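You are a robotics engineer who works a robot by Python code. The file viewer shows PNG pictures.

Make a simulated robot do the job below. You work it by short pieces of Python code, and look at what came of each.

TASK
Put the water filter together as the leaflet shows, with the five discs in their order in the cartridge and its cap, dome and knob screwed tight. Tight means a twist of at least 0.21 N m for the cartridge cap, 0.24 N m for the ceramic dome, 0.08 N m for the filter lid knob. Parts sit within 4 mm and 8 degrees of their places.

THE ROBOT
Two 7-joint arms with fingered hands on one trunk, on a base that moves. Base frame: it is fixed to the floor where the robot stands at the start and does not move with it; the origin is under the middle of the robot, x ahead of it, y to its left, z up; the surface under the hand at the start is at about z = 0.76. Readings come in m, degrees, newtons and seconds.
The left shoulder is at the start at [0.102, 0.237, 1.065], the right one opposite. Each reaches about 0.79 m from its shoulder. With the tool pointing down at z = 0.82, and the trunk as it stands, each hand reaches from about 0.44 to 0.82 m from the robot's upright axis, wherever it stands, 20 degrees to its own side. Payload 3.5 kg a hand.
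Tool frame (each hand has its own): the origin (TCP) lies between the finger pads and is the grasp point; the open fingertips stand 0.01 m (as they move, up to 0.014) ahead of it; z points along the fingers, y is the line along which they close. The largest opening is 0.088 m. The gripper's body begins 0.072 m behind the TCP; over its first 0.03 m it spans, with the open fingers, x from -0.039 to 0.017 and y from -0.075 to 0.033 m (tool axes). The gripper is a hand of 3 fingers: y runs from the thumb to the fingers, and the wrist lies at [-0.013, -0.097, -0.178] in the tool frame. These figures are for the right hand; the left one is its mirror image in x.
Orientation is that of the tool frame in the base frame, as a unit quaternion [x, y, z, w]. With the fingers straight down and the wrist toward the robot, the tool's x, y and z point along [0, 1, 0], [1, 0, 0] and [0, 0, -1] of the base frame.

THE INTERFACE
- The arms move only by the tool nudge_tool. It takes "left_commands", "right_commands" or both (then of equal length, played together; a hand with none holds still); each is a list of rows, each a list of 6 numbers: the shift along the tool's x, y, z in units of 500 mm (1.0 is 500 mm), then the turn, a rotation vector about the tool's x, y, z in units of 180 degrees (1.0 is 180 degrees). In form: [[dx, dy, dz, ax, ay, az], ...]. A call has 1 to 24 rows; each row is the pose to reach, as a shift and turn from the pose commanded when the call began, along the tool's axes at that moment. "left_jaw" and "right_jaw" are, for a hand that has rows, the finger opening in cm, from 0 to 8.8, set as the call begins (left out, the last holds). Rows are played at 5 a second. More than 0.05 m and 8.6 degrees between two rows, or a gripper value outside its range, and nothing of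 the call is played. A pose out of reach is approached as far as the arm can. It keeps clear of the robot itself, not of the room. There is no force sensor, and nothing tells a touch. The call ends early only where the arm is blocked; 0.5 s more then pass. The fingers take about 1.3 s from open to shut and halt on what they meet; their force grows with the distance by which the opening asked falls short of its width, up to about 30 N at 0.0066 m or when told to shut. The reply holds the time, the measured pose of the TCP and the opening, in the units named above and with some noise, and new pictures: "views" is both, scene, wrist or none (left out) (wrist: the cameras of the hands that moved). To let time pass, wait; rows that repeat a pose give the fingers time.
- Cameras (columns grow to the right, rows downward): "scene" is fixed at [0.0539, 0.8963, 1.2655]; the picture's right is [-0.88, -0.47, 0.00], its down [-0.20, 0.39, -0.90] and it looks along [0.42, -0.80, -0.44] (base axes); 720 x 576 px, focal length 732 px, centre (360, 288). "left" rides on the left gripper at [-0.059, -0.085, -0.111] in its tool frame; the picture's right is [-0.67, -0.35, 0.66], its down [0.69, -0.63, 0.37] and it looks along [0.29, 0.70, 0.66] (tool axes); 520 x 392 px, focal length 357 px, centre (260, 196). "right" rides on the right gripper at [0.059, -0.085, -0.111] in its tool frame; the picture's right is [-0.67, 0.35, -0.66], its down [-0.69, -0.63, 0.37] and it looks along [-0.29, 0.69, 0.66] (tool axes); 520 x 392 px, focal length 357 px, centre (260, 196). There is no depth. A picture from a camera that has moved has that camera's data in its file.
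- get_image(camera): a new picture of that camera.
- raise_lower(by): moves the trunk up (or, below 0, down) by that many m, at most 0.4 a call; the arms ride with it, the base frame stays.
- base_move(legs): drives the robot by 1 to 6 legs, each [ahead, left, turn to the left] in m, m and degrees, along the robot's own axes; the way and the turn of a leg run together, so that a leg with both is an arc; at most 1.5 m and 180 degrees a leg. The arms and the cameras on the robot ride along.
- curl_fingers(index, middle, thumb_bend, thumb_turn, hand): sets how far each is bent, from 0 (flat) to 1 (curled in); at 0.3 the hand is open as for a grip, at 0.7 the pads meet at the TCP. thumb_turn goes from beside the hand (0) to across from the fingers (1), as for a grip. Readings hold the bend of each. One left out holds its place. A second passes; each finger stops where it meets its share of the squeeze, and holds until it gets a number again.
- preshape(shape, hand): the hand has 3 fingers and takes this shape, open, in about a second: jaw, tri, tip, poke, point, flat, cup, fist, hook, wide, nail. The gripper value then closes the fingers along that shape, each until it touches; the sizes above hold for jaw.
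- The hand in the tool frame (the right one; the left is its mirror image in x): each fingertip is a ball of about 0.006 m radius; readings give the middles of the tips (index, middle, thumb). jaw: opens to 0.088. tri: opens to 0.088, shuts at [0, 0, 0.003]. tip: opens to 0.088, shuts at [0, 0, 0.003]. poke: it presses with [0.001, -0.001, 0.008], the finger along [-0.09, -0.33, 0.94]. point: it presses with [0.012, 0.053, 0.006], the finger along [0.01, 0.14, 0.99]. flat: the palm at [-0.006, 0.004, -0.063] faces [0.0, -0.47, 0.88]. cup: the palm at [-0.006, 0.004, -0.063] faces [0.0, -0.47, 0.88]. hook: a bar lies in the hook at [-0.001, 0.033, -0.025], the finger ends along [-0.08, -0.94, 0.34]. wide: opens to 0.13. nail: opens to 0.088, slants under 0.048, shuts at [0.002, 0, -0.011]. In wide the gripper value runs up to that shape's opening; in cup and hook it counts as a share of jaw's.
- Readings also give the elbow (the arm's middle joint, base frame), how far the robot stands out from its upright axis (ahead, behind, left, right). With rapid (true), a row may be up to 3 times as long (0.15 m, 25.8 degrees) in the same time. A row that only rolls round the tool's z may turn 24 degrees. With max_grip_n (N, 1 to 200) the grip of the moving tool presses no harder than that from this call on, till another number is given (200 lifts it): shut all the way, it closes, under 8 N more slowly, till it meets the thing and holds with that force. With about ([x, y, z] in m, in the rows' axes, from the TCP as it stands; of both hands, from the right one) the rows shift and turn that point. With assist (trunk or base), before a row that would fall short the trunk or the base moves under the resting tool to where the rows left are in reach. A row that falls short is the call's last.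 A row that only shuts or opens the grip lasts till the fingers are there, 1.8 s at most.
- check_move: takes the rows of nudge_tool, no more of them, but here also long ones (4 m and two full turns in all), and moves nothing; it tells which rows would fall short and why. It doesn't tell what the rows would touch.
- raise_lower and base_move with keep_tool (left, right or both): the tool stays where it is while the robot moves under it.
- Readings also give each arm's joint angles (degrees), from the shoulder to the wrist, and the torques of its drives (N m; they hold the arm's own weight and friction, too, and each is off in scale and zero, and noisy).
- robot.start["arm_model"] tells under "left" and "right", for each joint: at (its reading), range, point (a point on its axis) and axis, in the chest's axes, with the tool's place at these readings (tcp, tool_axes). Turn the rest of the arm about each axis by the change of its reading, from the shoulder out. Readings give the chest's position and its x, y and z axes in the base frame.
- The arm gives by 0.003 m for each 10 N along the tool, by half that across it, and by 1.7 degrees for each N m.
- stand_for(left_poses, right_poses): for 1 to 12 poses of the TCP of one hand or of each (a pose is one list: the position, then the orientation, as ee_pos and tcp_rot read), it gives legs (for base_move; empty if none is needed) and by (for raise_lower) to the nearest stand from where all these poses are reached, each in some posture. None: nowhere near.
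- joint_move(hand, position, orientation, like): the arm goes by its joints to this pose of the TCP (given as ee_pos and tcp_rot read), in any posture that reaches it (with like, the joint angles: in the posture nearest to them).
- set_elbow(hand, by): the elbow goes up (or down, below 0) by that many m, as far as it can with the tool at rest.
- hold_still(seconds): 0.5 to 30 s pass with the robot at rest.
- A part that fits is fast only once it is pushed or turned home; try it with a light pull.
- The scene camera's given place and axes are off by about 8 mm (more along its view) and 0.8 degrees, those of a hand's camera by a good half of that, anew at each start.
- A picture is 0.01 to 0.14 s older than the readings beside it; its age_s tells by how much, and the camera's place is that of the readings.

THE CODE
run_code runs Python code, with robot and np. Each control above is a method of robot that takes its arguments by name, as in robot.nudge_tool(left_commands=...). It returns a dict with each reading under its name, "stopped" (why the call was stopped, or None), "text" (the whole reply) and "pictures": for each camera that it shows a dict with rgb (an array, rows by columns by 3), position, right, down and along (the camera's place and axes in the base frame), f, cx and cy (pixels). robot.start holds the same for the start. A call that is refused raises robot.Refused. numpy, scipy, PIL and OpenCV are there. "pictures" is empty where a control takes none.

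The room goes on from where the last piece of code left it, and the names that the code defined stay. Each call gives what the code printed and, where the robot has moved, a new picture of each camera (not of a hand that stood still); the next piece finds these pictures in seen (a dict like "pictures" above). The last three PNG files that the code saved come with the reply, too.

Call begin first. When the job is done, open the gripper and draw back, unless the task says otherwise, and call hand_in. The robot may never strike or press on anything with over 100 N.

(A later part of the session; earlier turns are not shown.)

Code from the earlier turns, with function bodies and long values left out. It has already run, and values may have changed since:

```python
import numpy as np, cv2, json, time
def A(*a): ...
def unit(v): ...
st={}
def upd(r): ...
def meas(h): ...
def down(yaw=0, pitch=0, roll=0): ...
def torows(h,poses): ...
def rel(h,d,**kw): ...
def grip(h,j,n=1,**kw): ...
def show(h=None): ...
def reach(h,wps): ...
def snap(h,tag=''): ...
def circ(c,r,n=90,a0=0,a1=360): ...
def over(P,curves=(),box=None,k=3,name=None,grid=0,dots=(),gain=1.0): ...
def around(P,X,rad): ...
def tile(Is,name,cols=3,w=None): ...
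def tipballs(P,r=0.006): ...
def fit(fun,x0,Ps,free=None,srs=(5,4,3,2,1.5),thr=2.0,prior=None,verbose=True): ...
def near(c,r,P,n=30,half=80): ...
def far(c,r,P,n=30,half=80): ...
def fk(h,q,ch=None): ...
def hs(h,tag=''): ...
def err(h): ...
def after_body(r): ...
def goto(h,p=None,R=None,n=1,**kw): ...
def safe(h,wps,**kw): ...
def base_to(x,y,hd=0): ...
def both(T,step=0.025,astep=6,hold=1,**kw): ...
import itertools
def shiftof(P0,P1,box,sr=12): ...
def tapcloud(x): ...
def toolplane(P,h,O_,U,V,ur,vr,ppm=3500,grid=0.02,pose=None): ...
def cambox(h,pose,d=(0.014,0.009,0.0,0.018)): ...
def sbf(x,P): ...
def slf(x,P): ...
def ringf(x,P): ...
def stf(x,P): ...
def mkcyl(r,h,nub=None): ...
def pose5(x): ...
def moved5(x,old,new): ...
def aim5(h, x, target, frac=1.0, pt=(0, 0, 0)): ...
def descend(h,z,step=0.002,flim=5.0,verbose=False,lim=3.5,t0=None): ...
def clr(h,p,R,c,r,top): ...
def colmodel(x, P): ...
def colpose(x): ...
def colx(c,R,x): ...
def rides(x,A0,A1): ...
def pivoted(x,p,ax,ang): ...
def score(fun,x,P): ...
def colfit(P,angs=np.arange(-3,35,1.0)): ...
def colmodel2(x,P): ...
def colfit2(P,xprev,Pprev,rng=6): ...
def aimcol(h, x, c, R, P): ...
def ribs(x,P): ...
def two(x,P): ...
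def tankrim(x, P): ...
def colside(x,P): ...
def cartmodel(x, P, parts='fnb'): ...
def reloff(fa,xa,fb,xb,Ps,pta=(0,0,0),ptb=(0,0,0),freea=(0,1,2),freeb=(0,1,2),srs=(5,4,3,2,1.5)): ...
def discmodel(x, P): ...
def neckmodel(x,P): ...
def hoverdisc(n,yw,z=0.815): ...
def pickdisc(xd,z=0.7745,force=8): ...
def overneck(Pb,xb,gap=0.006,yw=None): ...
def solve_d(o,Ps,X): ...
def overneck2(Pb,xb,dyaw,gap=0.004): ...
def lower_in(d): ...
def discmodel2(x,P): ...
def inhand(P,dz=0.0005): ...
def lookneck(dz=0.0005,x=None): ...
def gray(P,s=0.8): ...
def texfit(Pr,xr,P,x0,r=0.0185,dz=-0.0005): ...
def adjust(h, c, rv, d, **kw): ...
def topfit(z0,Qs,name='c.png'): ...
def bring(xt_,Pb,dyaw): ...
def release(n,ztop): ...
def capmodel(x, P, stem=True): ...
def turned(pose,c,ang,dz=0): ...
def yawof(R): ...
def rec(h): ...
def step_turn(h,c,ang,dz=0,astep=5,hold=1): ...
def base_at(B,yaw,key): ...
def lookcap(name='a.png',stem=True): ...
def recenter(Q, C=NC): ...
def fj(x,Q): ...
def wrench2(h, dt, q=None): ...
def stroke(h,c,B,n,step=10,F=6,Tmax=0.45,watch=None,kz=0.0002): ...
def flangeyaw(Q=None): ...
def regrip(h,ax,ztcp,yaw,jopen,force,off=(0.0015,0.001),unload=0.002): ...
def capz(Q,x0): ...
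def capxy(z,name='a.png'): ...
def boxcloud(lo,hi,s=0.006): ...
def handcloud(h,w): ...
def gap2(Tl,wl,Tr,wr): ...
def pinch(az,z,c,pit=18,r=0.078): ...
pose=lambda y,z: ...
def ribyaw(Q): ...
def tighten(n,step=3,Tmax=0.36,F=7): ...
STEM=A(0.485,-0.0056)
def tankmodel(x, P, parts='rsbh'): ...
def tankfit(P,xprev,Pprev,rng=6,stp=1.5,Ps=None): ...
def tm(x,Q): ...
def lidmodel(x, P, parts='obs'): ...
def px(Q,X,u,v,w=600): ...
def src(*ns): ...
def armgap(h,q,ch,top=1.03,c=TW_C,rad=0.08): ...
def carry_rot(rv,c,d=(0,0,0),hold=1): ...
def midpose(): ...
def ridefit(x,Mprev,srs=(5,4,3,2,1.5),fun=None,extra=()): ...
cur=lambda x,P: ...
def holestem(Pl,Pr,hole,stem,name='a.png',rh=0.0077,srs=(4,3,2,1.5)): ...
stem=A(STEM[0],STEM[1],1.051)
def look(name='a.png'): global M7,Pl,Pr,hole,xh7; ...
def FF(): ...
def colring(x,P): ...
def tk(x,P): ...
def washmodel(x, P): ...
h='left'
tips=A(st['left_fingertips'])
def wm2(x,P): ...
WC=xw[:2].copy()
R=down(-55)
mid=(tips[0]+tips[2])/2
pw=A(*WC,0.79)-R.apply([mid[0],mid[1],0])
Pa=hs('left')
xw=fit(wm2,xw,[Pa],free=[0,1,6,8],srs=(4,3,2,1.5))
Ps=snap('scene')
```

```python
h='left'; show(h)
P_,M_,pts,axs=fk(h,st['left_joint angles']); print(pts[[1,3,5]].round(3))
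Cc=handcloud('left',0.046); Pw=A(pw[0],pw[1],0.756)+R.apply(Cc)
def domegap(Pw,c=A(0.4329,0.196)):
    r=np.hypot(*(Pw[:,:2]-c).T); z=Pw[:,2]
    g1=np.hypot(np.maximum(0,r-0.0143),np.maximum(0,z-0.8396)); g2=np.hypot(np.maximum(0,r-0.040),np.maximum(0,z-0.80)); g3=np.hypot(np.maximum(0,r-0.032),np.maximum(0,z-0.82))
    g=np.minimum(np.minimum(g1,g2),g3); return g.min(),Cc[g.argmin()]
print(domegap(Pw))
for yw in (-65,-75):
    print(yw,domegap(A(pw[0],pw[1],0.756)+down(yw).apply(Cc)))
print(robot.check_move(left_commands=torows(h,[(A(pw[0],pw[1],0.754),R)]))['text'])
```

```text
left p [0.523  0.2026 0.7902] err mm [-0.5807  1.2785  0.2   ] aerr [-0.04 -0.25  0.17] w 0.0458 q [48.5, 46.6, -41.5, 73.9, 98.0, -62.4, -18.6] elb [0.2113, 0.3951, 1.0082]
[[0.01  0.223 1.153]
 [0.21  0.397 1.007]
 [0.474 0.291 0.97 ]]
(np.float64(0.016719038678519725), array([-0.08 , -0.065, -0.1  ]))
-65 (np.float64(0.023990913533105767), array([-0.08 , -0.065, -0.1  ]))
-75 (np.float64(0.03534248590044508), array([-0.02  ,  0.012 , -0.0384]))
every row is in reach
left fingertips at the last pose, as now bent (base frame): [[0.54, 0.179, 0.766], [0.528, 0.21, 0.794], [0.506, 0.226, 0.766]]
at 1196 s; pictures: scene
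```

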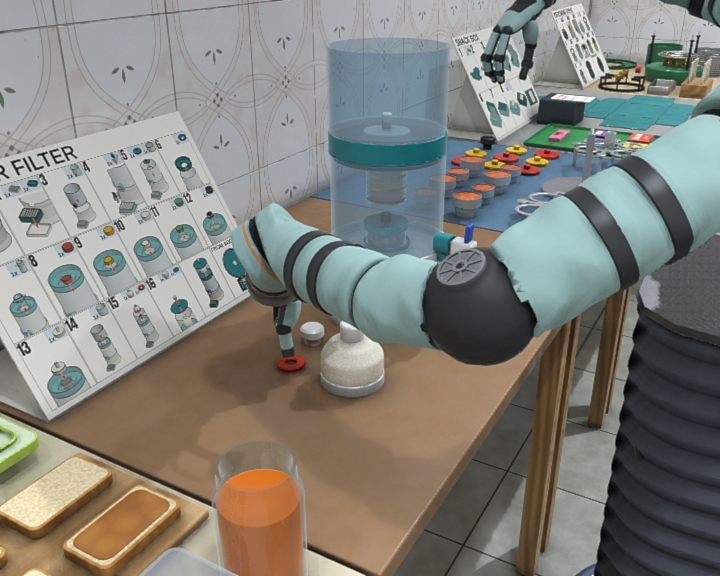

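```python
h='left'
goto(h,A(pw[0],pw[1],0.772),R,step=0.01)
Pa=hs('left'); xw=fit(wm2,xw,[Pa],free=[0,1],srs=(4,3,2,1.5))
d=meas(h)[1].inv().apply(xw[:3]-meas(h)[0]); print('washer in tool',d.round(4))
ok=descend(h,0.753,step=0.0015,flim=2.5,verbose=True)
Pa=hs('left'); xw=fit(wm2,xw,[Pa],free=[0,1],srs=(4,3,2,1.5)); Ps=snap('scene')
print('washer in tool',meas(h)[1].inv().apply(xw[:3]-meas(h)[0]).round(4),st['left_fingertips'])
tile([over(Pa,wm2(xw,Pa)+tipballs(Pa),(180,150,400,370),4,gain=1.3),over(Ps,wm2(xw,Ps),(240,280,350,390),8)],'a.png',2)
```

```text
n 95 med 0.31 [0.5243 0.2001 0.764  0.     0.     0.     0.0188 0.005  0.0085]
washer in tool [-0.001   0.0009  0.008 ]
  z 0.7705 m 0.7721 e [1.5 0.9 1.6] a [-0.22 -0.07 -0.34] F [-0. -0. -0.] w 0.0458
  z 0.7690 m 0.7686 e [ 1.9 -0.2 -0.4] a [-0.22 -0.07 -0.34] F [ 2.7 -0.1 -0.1] w 0.0458
  z 0.7675 m 0.7687 e [-0.1  1.2  1.2] a [-0.22 -0.07 -0.34] F [ 1.8 -0.6  0.1] w 0.0458
  z 0.7660 m 0.7683 e [1.  0.4 2.3] a [-0.22 -0.07 -0.34] F [ 1.9  0.2 -0.1] w 0.0458
  z 0.7645 m 0.7653 e [-0.1  0.9  0.8] a [-0.22 -0.07 -0.34] F [0.6 0.  0.3] w 0.0458
  z 0.7630 m 0.7644 e [-0.1  0.8  1.4] a [-0.22 -0.07 -0.34] F [ 3.8 -0.8 -1.4] w 0.0458
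  z 0.7615 m 0.7623 e [0.1 0.8 0.8] a [-0.22 -0.07 -0.34] F [ 2.8  0.4 -1. ] w 0.0458
  z 0.7600 m 0.7610 e [-0.4  0.1  1. ] a [-0.22 -0.07 -0.34] F [ 0.2 -0.3  0.4] w 0.0458
  z 0.7585 m 0.7598 e [-1.5  1.   1.3] a [-0.22 -0.07 -0.34] F [ 1.6  0.1 -0.4] w 0.0458
  z 0.7570 m 0.7577 e [ 0.2 -0.4  0.7] a [-0.22 -0.07 -0.34] F [ 2.   0.1 -0.1] w 0.0458
  z 0.7555 m 0.7565 e [1.3 0.2 1. ] a [-0.22 -0.07 -0.34] F [-2.1  0.4  0.8] w 0.0458
  z 0.7540 m 0.7552 e [0.4 1.7 1.2] a [-0.22 -0.07 -0.34] F [-3.7  0.8  3.1] w 0.0458
CONTACT z 0.7540 meas [0.524  0.203  0.7552] e [0.4 1.7 1.2] a [-0.22 -0.07 -0.34] F [-3.7  0.8  3.1] T [ 0.03 -0.56  0.25]
   n 72 med 0.29 [0.5233 0.2016 0.764  0.     0.     0.     0.0188 0.005  0.0085]
washer in tool [-0.0014  0.0008 -0.0088] [[-0.0001, 0.03, -0.0103], [0.008, -0.0037, -0.0375], [-0.0013, -0.0288, -0.011]]
at 1203 s; pictures: scene, left, a.png
```

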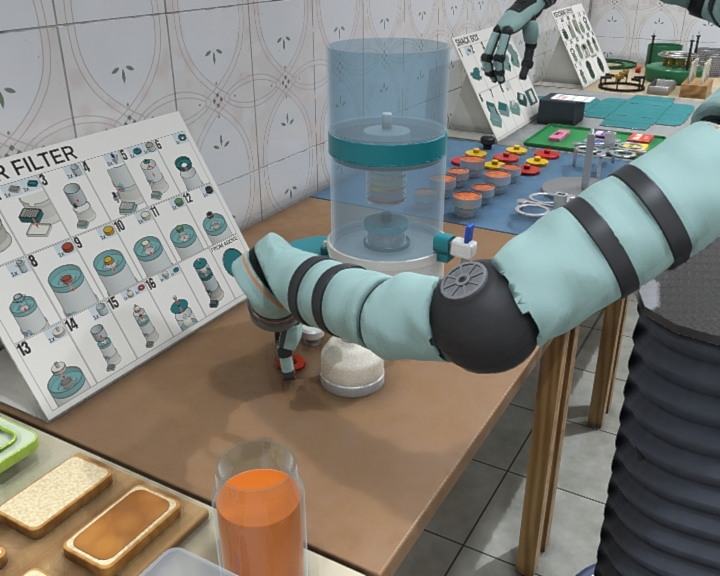

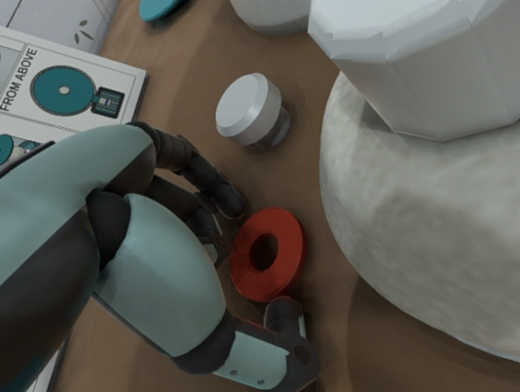

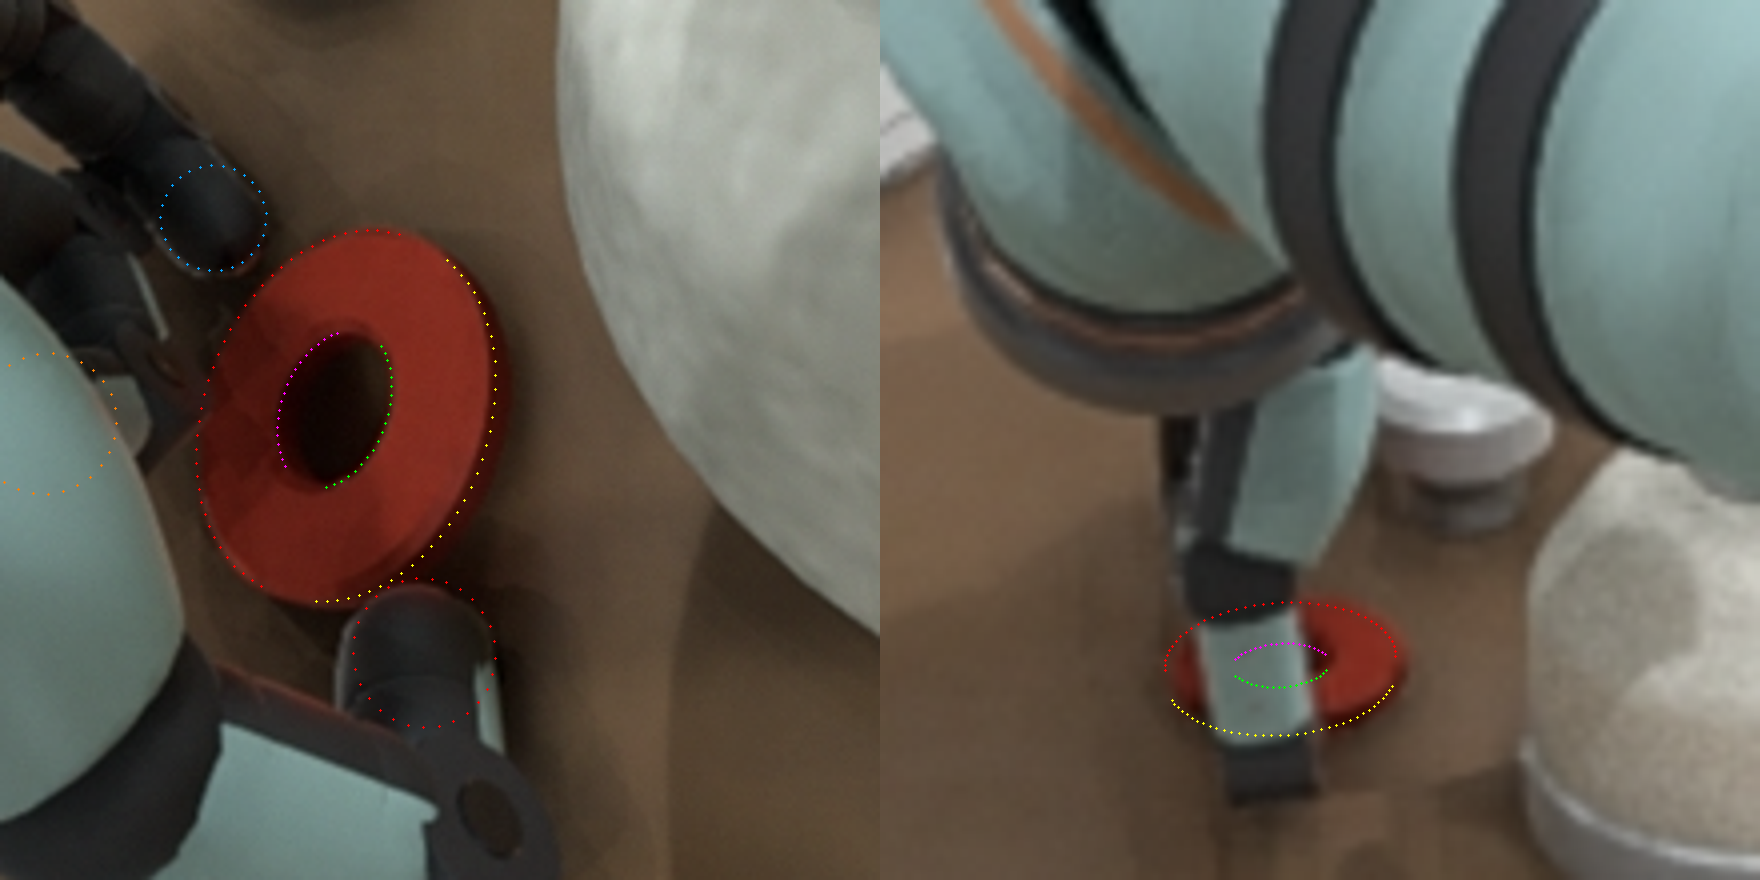

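```python
h='left'
grip(h,0,2,max_grip_n=5); print('w',st['left_grip_width'],st['left_fingertips'])
Pb=hs('left')
rel(h,(0,0,0.016),step=0.008,hold=2,quiet=True); print('w',st['left_grip_width'],st['left_fingertips'])
Pc=hs('left'); Ps=snap('scene')
xw1=fit(wm2,rides(xw,Pa['meas'],Pc['meas']),[Pc],free=range(5),srs=(7,5,4,3,2,1.5),prior=[.003,.003,.003,8,8,1,1,1,1])
print('washer in tool',meas(h)[1].inv().apply(xw1[:3]-meas(h)[0]).round(4))
tile([over(Pb,tipballs(Pb),(180,150,400,370),4,gain=1.3),over(Pc,wm2(xw1,Pc)+tipballs(Pc),(180,150,400,370),4,gain=1.3),over(Ps,wm2(xw1,Ps),(240,280,350,390),8)],'a.png',2)
```

```text
w 0.0346 [[-0.0011, 0.0217, -0.0113], [0.008, -0.0037, -0.0375], [-0.0014, -0.024, -0.0113]]
w 0.0298 [[-0.0006, 0.0204, -0.0096], [0.0081, -0.0034, -0.0468], [-0.0012, -0.0233, -0.0102]]
   n 85 med 0.25 [ 0.5232  0.2002  0.777   4.425  -2.9657  0.      0.0188  0.005   0.0085]
washer in tool [-0.0021  0.0004 -0.0057]
at 1205 s; pictures: scene, left, a.png
```

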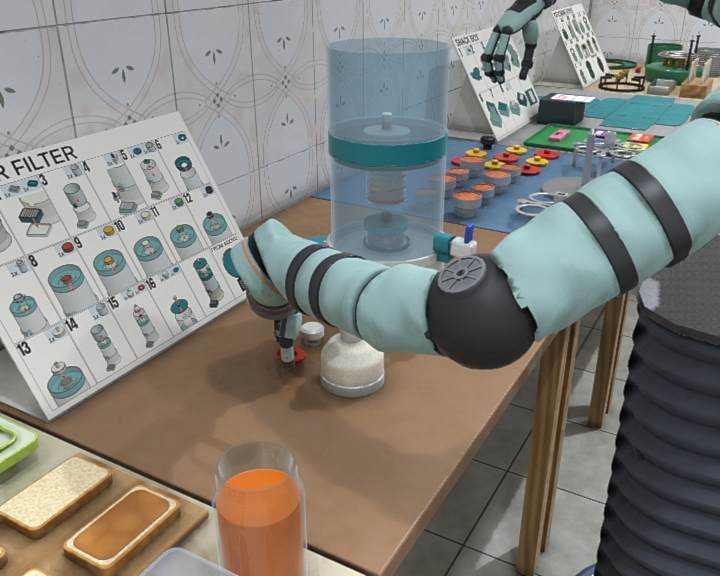

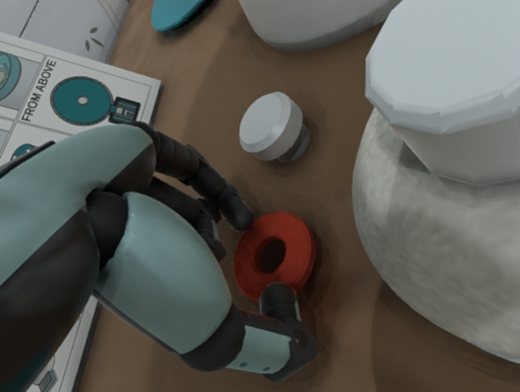

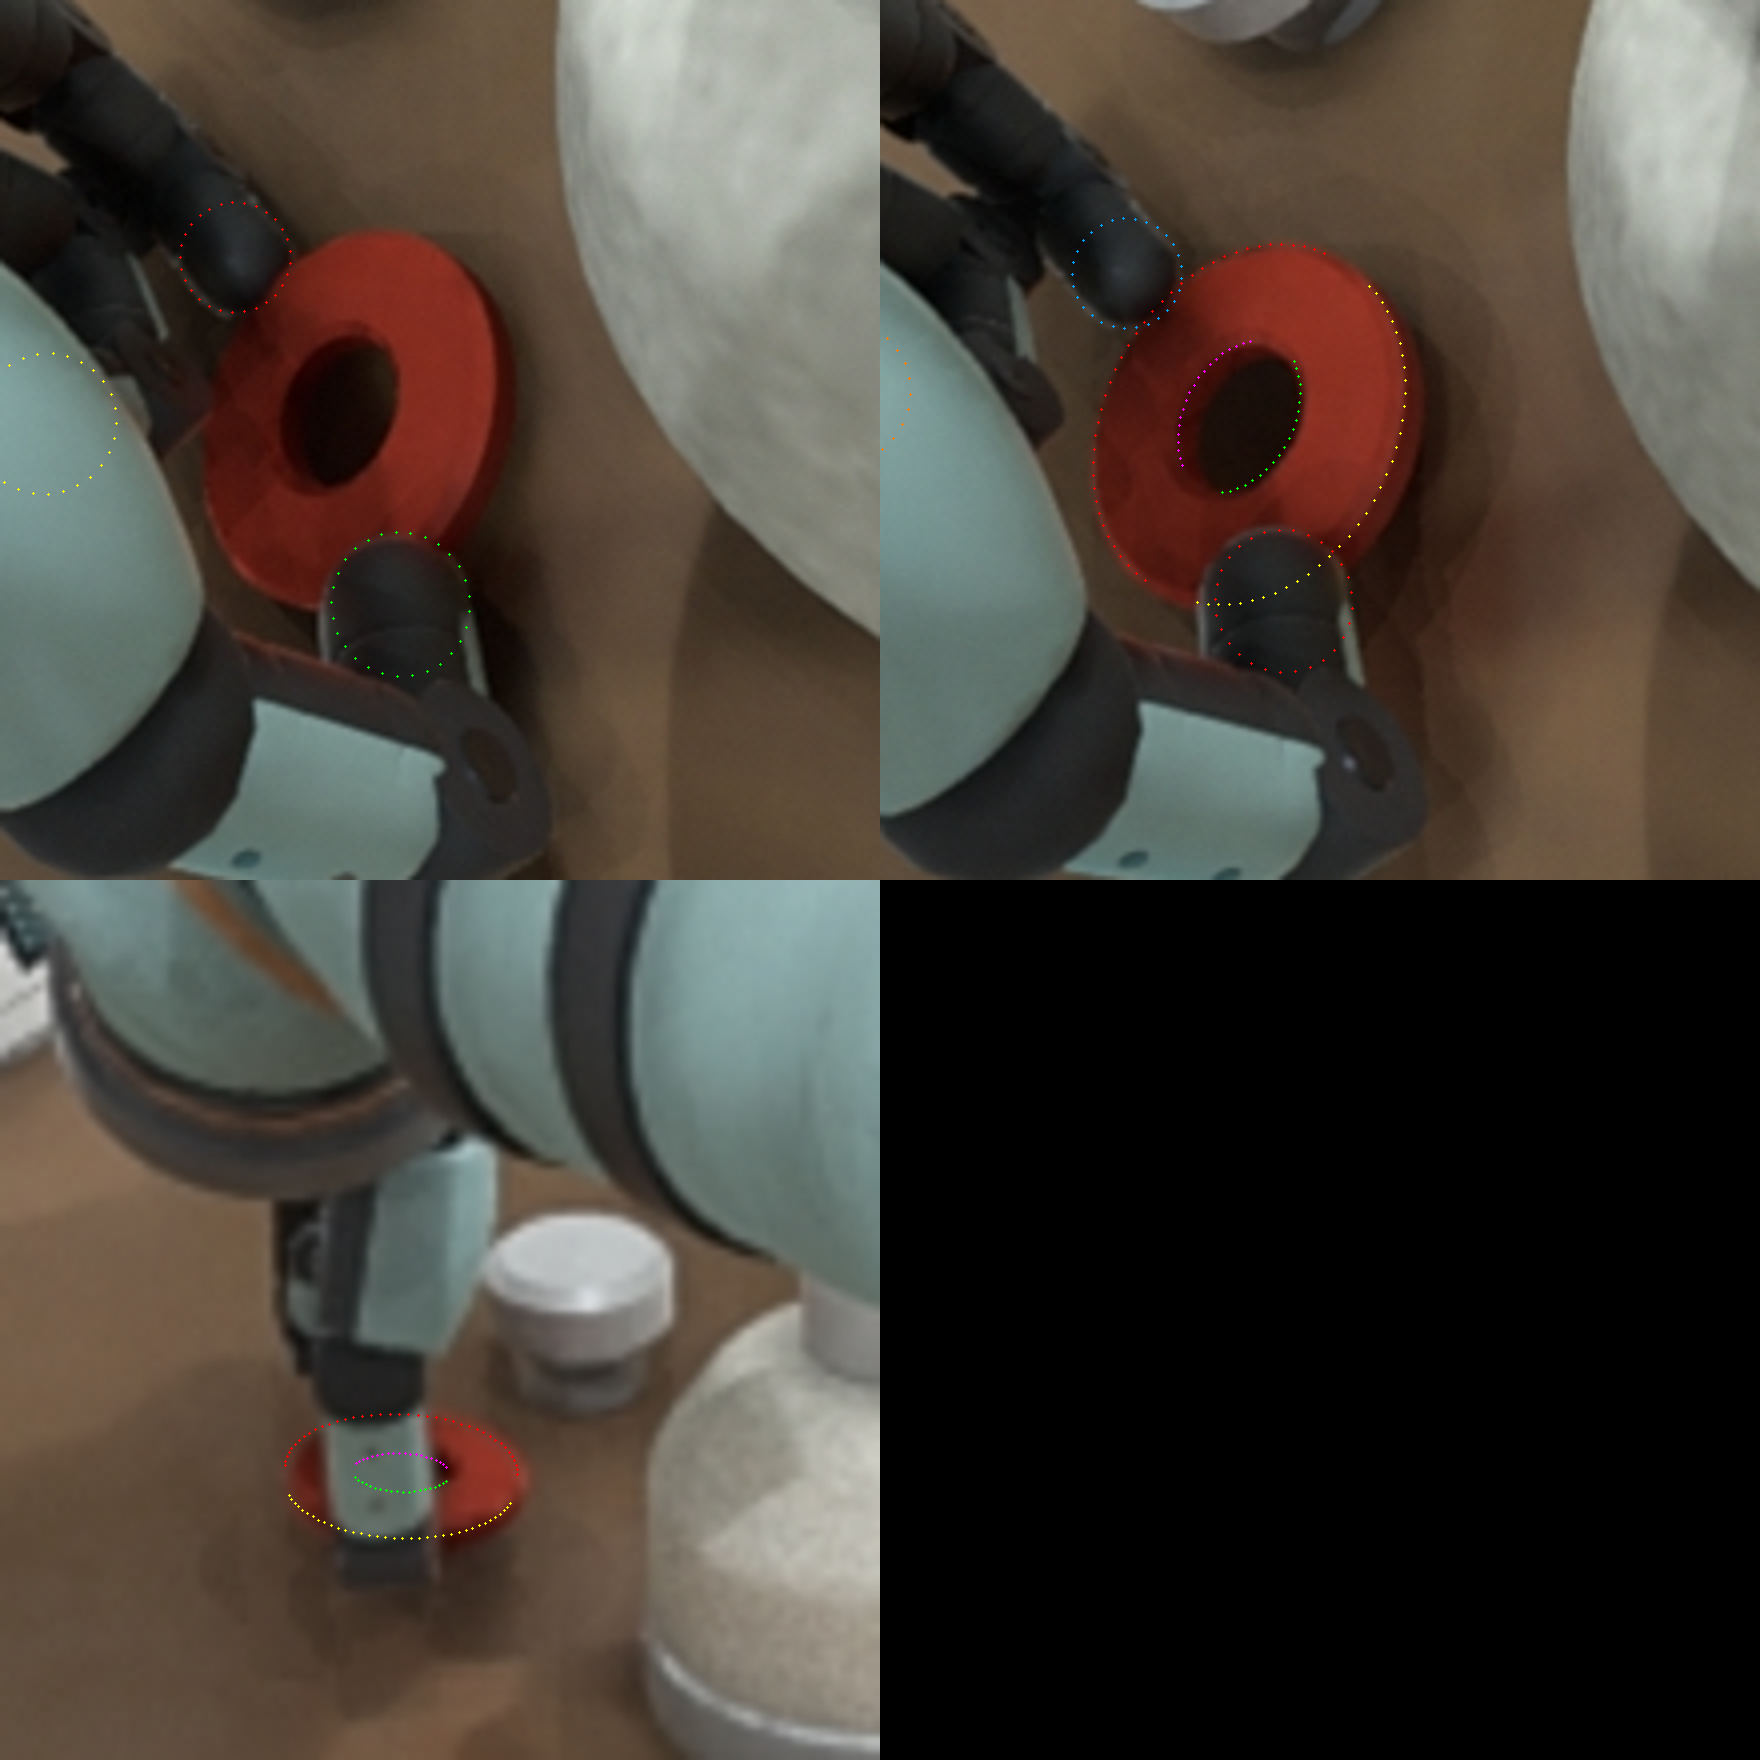

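```python
h='left'; Is=[]
for i in range(3):
    upd(robot.hold_still(seconds=4))
    Pd=hs('left'); xw2=fit(wm2,xw1,[Pd],free=range(5),srs=(4,3,2,1.5),prior=[.003,.003,.003,8,8,1,1,1,1],verbose=False)
    print(st['left_grip_width'],st['left_fingertips'],meas(h)[1].inv().apply(xw2[:3]-meas(h)[0]).round(4),xw2[3:5].round(1))
    Is.append(over(Pd,wm2(xw2,Pd),(200,180,350,330),5,gain=1.5))
tile([over(Pc,wm2(xw1,Pc),(200,180,350,330),5,gain=1.5),Is[-1]],'a.png',2)
```

```text
0.0297 [[-0.0006, 0.0204, -0.0096], [0.0077, -0.0021, -0.0478], [-0.0012, -0.0233, -0.0102]] [-0.0021  0.0005 -0.0057] [ 4.5 -3.1]
0.0297 [[-0.0006, 0.0204, -0.0096], [0.0077, -0.0021, -0.0478], [-0.0012, -0.0233, -0.0102]] [-0.0021  0.0005 -0.0057] [ 4.5 -3.1]
0.0297 [[-0.0006, 0.0204, -0.0096], [0.0077, -0.0021, -0.0478], [-0.0012, -0.0233, -0.0102]] [-0.0021  0.0005 -0.0057] [ 4.4 -3.1]
at 1217 s; pictures: scene, a.png
```

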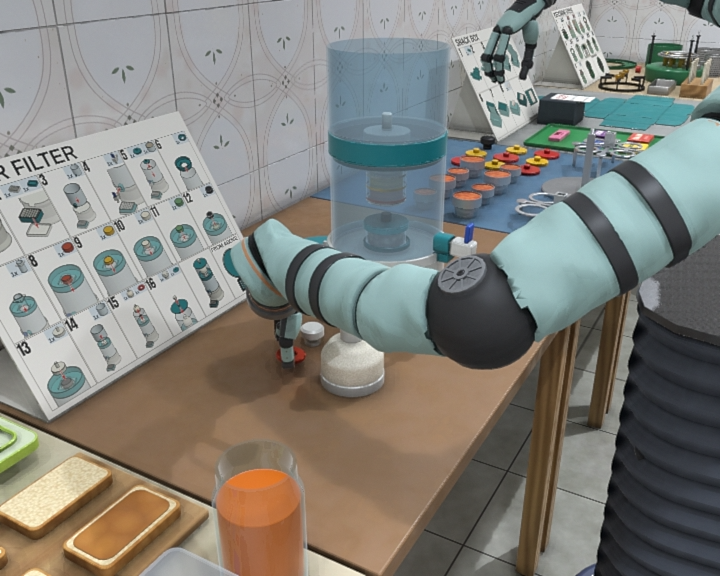

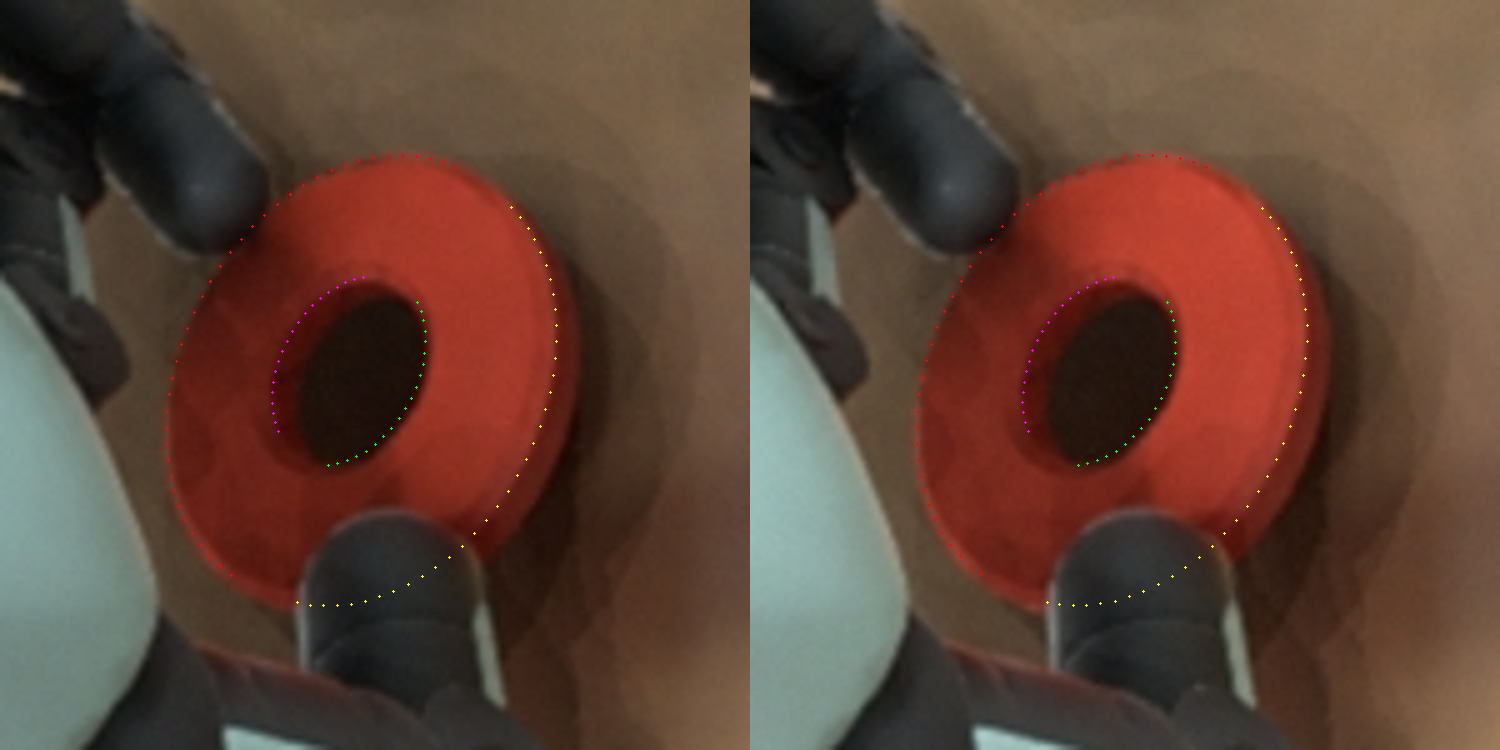

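```python
h='left'
def wm3(x,P,parts='obhg'):
    c,R=colpose(x); Q={'position':R.inv().apply(P['position']-c)}; r,th,rh=x[6:9]; Qf={'position':Q['position']*[10,10,1]}; out=[]
    if 'o' in parts: out.append(far((0,0,-0.0004),r-0.0003,Qf,44,95))
    if 'b' in parts: out.append(near((0,0,-th+0.0004),r-0.0003,Qf,36,75))
    if 'h' in parts: out.append(near((0,0,-0.0003),rh,Qf,20,65))
    if 'g' in parts: out.append(far((0,0,-th+0.0003),rh,Qf,20,60))
    return [c+R.apply(o) for o in out]
xt=fit(wm3,[0.5228,0.2016,0.764,0,0,0,0.0197,0.005,0.008],[Pa],free=[0,1,6,7,8],srs=(4,3,2,1.5))
xw2=fit(wm3,[*xw1[:5],0,*xt[6:9]],[Pd],free=range(5),srs=(5,4,3,2,1.5))
print('in tool',Pd['meas'][1].inv().apply(xw2[:3]-Pd['meas'][0]).round(4),Pd['meas'][1].inv().apply(colpose(xw2)[1].apply([0,0,1])).round(3))
tile([over(Pa,wm3(xt,Pa),(200,180,350,330),5,gain=1.8),over(Pd,wm3(xw2,Pd),(200,180,350,330),5,gain=1.5)],'a.png',2)
rel(h,(0,0,0.05),step=0.012,quiet=True)
safe(h,[(A(0.51,0.25,0.92),down(-45)),(A(0.52,0.30,0.95),down(24))],step=0.02,astep=6)
Ps=snap('scene'); Pe=hs('left'); print(st['left_grip_width']); show(h)
p_,R_=meas(h)
g=[p_+R_.apply(np.c_[np.zeros(15),np.linspace(-0.1,0.04,15),np.full(15,z)]) for z in(0,-0.06,-0.08,-0.1,-0.12)]
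over(Ps,g,box=around(Ps,p_+[0,0,0.06],0.13),k=4,name='b.png')
```

```text
n 87 med 0.15 [0.5221 0.2021 0.764  0.     0.     0.     0.0192 0.0048 0.008 ]
   n 61 med 0.15 [0.5226 0.2009 0.7778 5.8623 1.801  0.     0.0192 0.0048 0.008 ]
in tool [-0.0022 -0.0005 -0.0064] [-0.033  0.106 -0.994]
0.0291
left p [0.5203 0.3005 0.9512] err mm [0.3 0.5 1.2] aerr [-0.06 -0.1  -0.01] w 0.0291 q [60.3, 67.1, -46.6, 101.9, 77.1, -97.4, 99.5] elb [0.2008, 0.4523, 1.1116]
at 1222 s; pictures: scene, left, a.png, b.png
```

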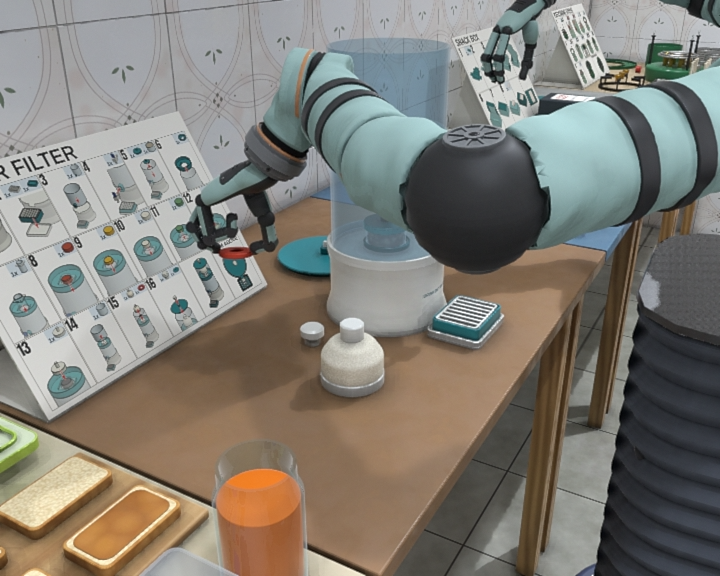

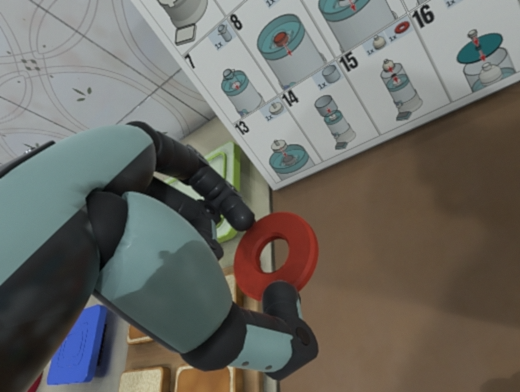

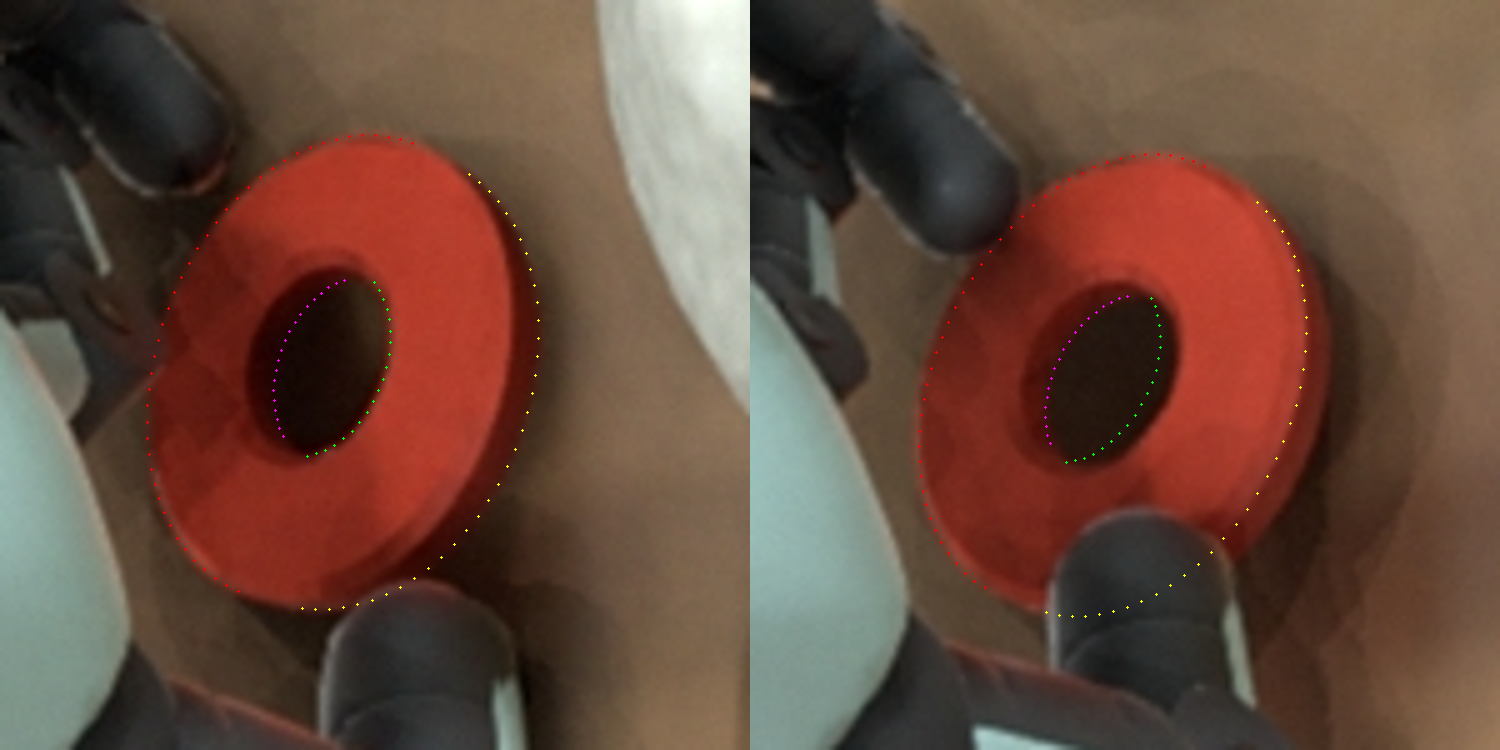

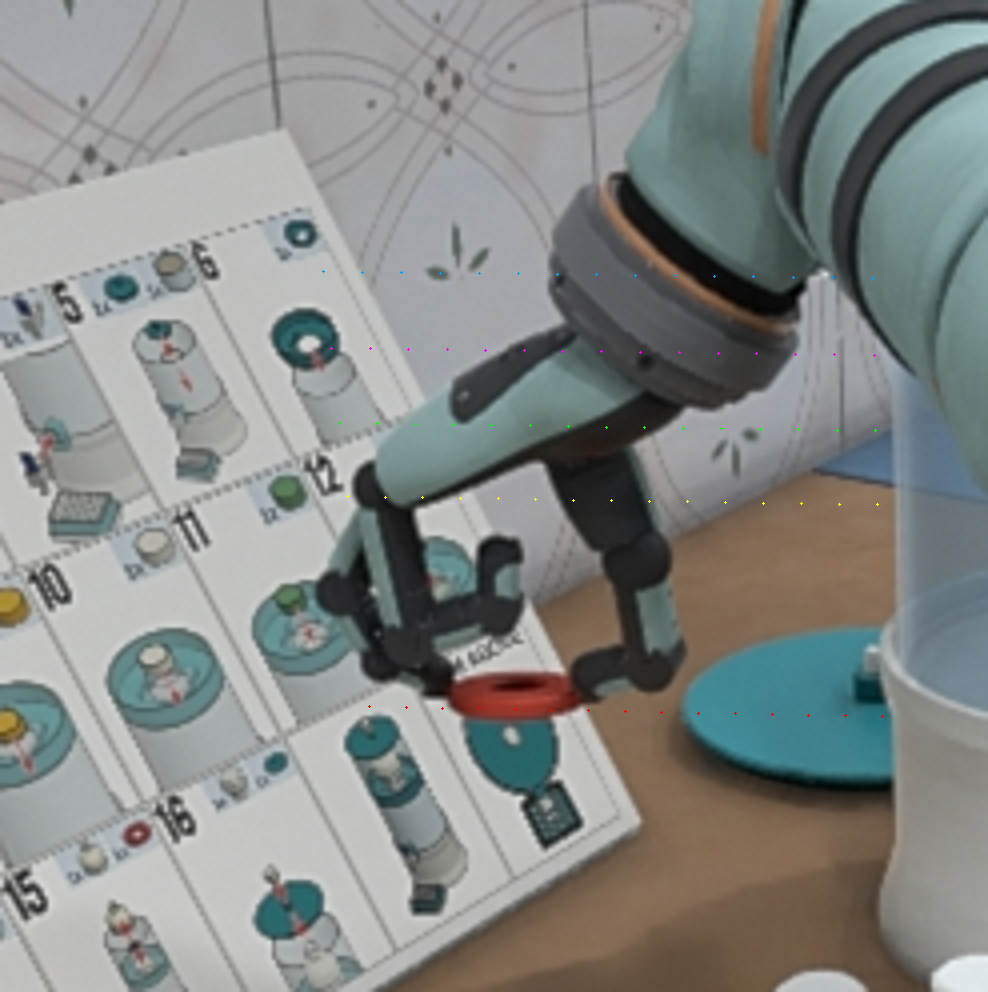

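```python
h='left'
x0=rides([*xt[:2],0.764,0,0,0,*xt[6:9]],Pa['meas'],Pe['meas']); x0[2]-=0.002
best=None
for dx,dy,dz in itertools.product((-.0015,0,.0015),(-.0015,0,.0015),(-.0015,0,.0015)):
    x=np.array(x0); x[:3]+=(dx,dy,dz)
    x=fit(wm3,x,[Pe],free=range(5),srs=(4,2,1.5),verbose=False,prior=[.003,.003,.003,8,8,1,1,1,1]); s=score(wm3,x,Pe)
    if best is None or s>best[0]: best=(s,x,fit.med)
xw3=best[1]; print(best[0],best[2],xw3)
print('in tool',Pe['meas'][1].inv().apply(xw3[:3]-Pe['meas'][0]).round(4),Pe['meas'][1].inv().apply(colpose(xw3)[1].apply([0,0,1])).round(3))
tile([over(Pe,wm3(xw3,Pe),(200,180,350,330),5,gain=1.5),over(Ps,wm3(xw3,Ps),around(Ps,xw3[:3],0.035),12)],'a.png',2)
fa=hs('right')
```

```text
76.86755688527519 0.2712247494523645 [ 0.5221  0.2988  0.9536 10.6231  2.9748 79.3255  0.0192  0.0048  0.008 ]
in tool [-0.0023  0.0009 -0.0024] [-0.191 -0.027 -0.981]
at 1222 s; pictures: a.png
```

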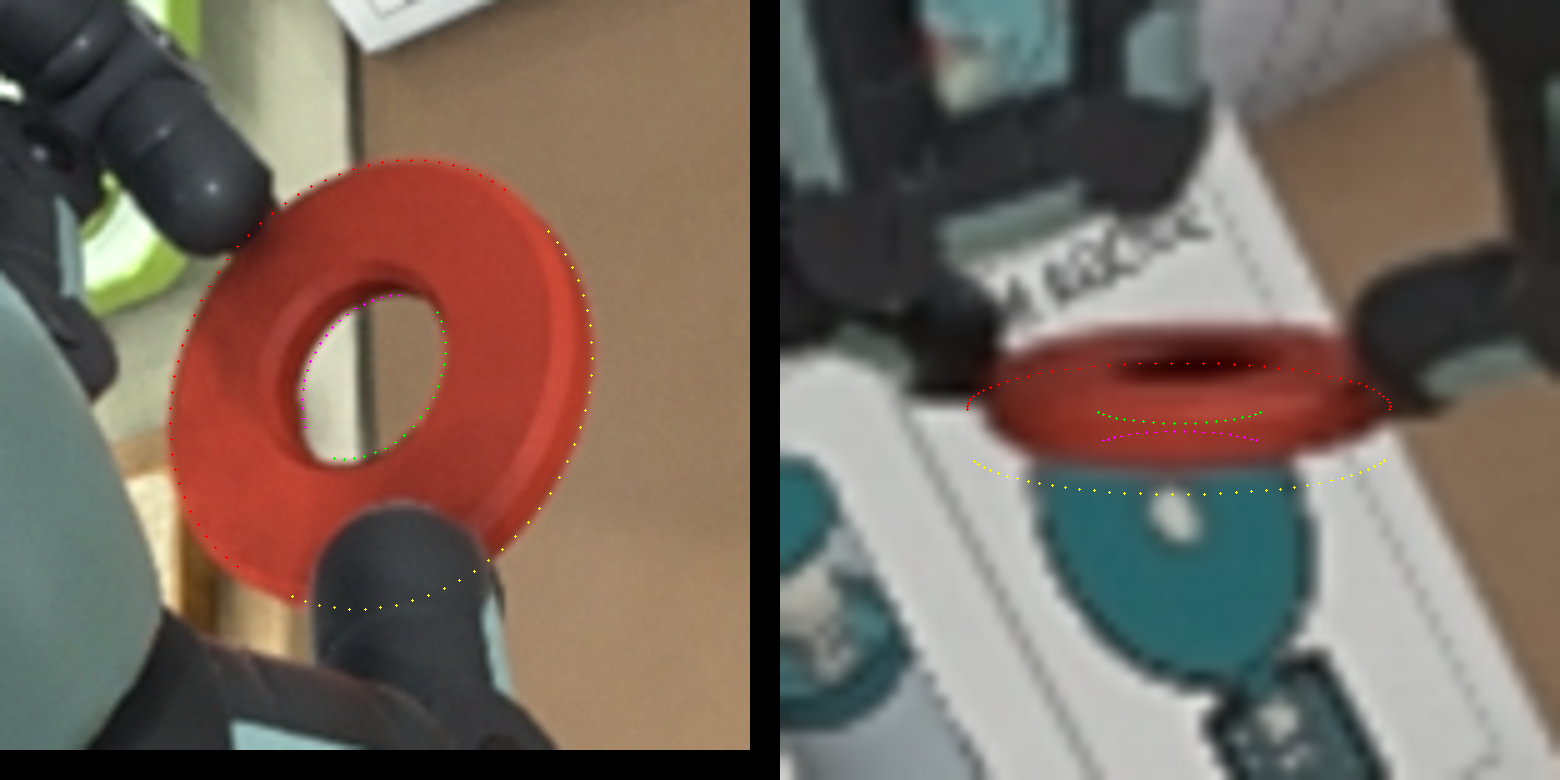

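```python
h='left'
def intool(x,P): 
    p,R=P['meas']; return R.inv().apply(A(x[:3])-p),R.inv().apply(colpose(x)[1].apply([0,0,1]))
def wfit(xprev,Pprev,P):
    x0=rides(xprev,Pprev['meas'],P['meas']); best=None; p,R=P['meas']
    for a in (-10,-5,0,5,10):
        x=pivoted(x0,A(x0[:3]),R.apply([0,1,0]),a)
        x=fit(wm3,x,[P],free=range(5),srs=(3,2,1.5),verbose=False,prior=[.001,.001,.001,4,4,1,1,1,1]); s=score(wm3,x,P)
        if best is None or s>best[0]: best=(s,x,fit.med)
    c,n=intool(best[1],P); print('score %.0f med %.2f'%(best[0],best[2]),best[1][:5].round(4),'tool',c.round(4),n.round(3),'w',st['left_grip_width']); return best[1]
cw,nw=intool(xw3,Pe)
for ro in (-3,3): print(ro,down(20,-6,ro).apply(nw).round(3))
Rw=min([down(20,-6,ro) for ro in (-3,3)],key=lambda R:-R.apply(nw)[2])
def flange(p,R):
    ax=unit(A(0.0,-0.47,-0.88)); e1=A(1,0,0); e2=np.cross(ax,e1); a=np.linspace(0,2*np.pi,48)
    C=np.vstack([A(0.011,-0.043,-0.104)+t*ax+0.0316*(np.outer(np.cos(a),e1)+np.outer(np.sin(a),e2)) for t in np.linspace(0,0.03,7)])
    return p+R.apply(C)
UT=A(0.4843,-0.0048)
def rimgap(C):
    r=np.hypot(*(C[:,:2]-UT).T); return np.hypot(np.maximum(0,np.abs(r-0.079)-0.0015),np.maximum(0,C[:,2]-1.137)).min()
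for z in (1.05,1.045,1.04,1.035):
    p=A(*STEM[:2],z)-Rw.apply(cw*[1,1,0]); print(z,'flange %.4f'%rimgap(flange(p,Rw)),'cam %.4f'%rimgap(p+Rw.apply(boxcloud((-0.08,-0.105,-0.135),(-0.04,-0.065,-0.1)))))
pS=A(*STEM[:2],0)-Rw.apply(cw)*[1,1,0]
W=[(A(0.50,0.26,1.175),down(20)),(pS+[0,0,1.175],Rw),(pS+[0,0,1.04],Rw)]; print(reach(h,W))
safe(h,W[:1],step=0.02); Pf=hs('left'); xw4=wfit(xw3,Pe,Pf)
over(Pf,wm3(xw4,Pf),(200,180,350,330),5,gain=1.5,name='a.png')
```

```text
-3 [ 0.12  -0.105  0.987]
3 [ 0.153 -0.202  0.967]
1.05 flange 0.0141 cam 0.0222
1.045 flange 0.0116 cam 0.0173
1.04 flange 0.0098 cam 0.0123
1.035 flange 0.0080 cam 0.0073
(True, 'every row is in reach\nleft fingertips at the last pose, as now bent (base frame): [[0.503, 0.003, 1.049], [0.483, 0.007, 1.088], [0.464, -0.012, 1.054]]')
score 77 med 0.30 [ 0.504   0.2588  1.1778 16.4537  4.4572] tool [-0.0026  0.001  -0.0016] [-0.288 -0.03  -0.957] w 0.0295
at 1225 s; pictures: scene, left, a.png
```

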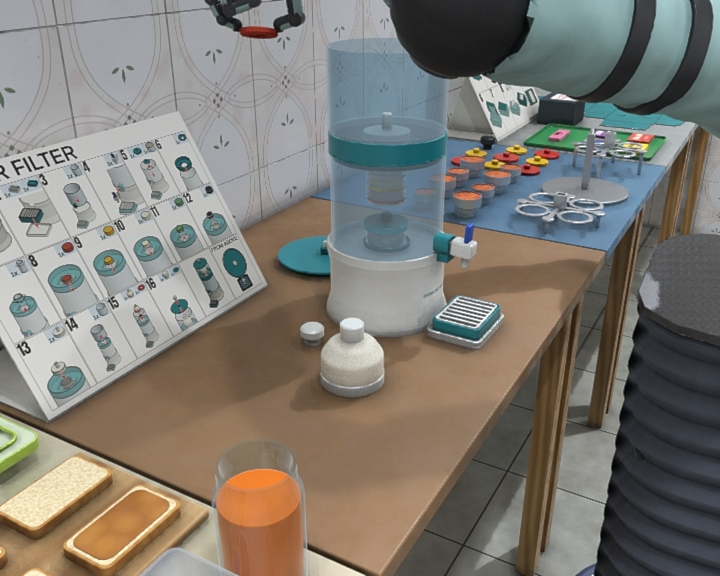

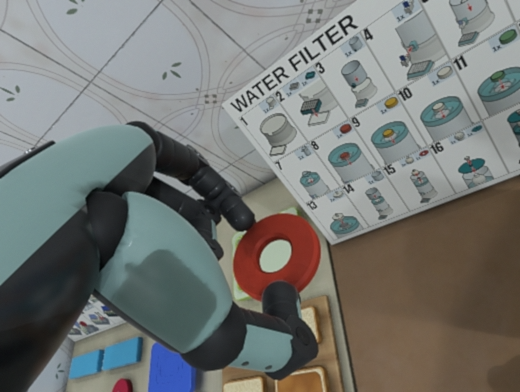

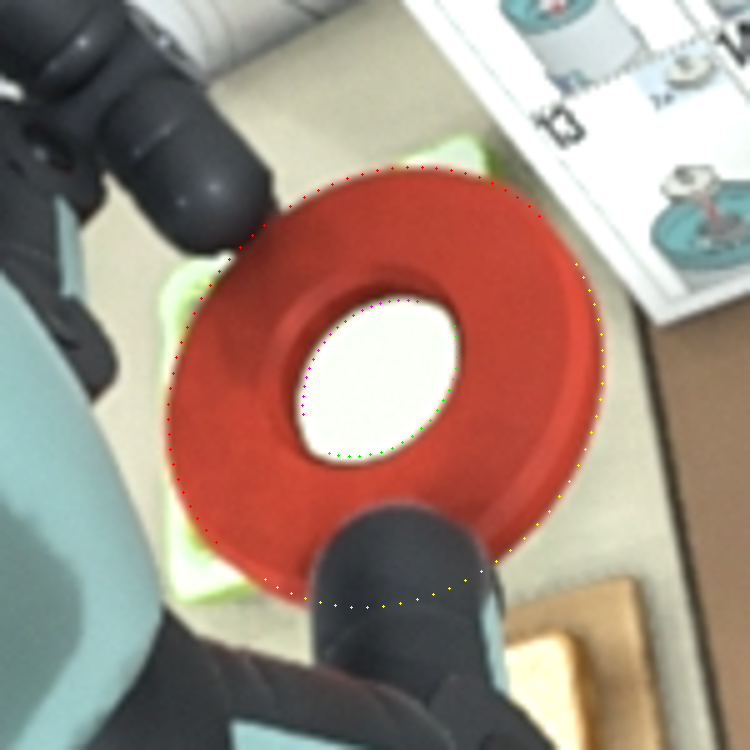

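```python
h='left'
cw,nw=intool(xw4,Pf)
Rw=down(20,-6,-5)
for z in (1.05,1.045,1.04):
    p=A(*STEM[:2],z)-Rw.apply(cw*[1,1,0]); print(z,'flange %.4f'%rimgap(flange(p,Rw)),'cam %.4f'%rimgap(p+Rw.apply(boxcloud((-0.08,-0.105,-0.135),(-0.04,-0.065,-0.1)))))
pS=A(*STEM[:2],0)-Rw.apply(cw)*[1,1,0]
safe(h,[(pS+[0,0,1.175],Rw)],step=0.025)
print(err(h),st['left_grip_width'])
goto(h,pS+[0,0,1.085],Rw,step=0.02)
Pg=hs('left'); xw5=wfit(xw4,Pf,Pg); Ps=snap('scene'); Pr=hs('right')
sc=[circ(stem,0.007,24)]
tile([over(Pg,wm3(xw5,Pg)+sc,(200,180,380,360),4,gain=1.3),over(Ps,wm3(xw5,Ps)+sc+[flange(*meas(h))],(310,0,490,180),4)],'a.png',2); show(h)
```

```text
1.05 flange 0.0119 cam 0.0239
1.045 flange 0.0094 cam 0.0189
1.04 flange 0.0076 cam 0.0141
(array([ 1.361 , -0.6432,  0.7   ]), array([0.1902, 0.1086, 0.0513])) 0.029
score 78 med 0.21 [ 0.4858 -0.0047  1.0864 11.386   7.4053] tool [-0.0025  0.0005 -0.0016] [-0.31  -0.051 -0.949] w 0.029
left p [ 0.4844 -0.0028  1.0847] err mm [ 1.361   0.8568 -0.3   ] aerr [ 0.09  0.17 -0.11] w 0.029 q [101.4, 36.3, -64.7, 91.3, 109.2, -122.0, 136.5] elb [0.3073, 0.2681, 1.2178]
at 1230 s; pictures: scene, left, a.png
```

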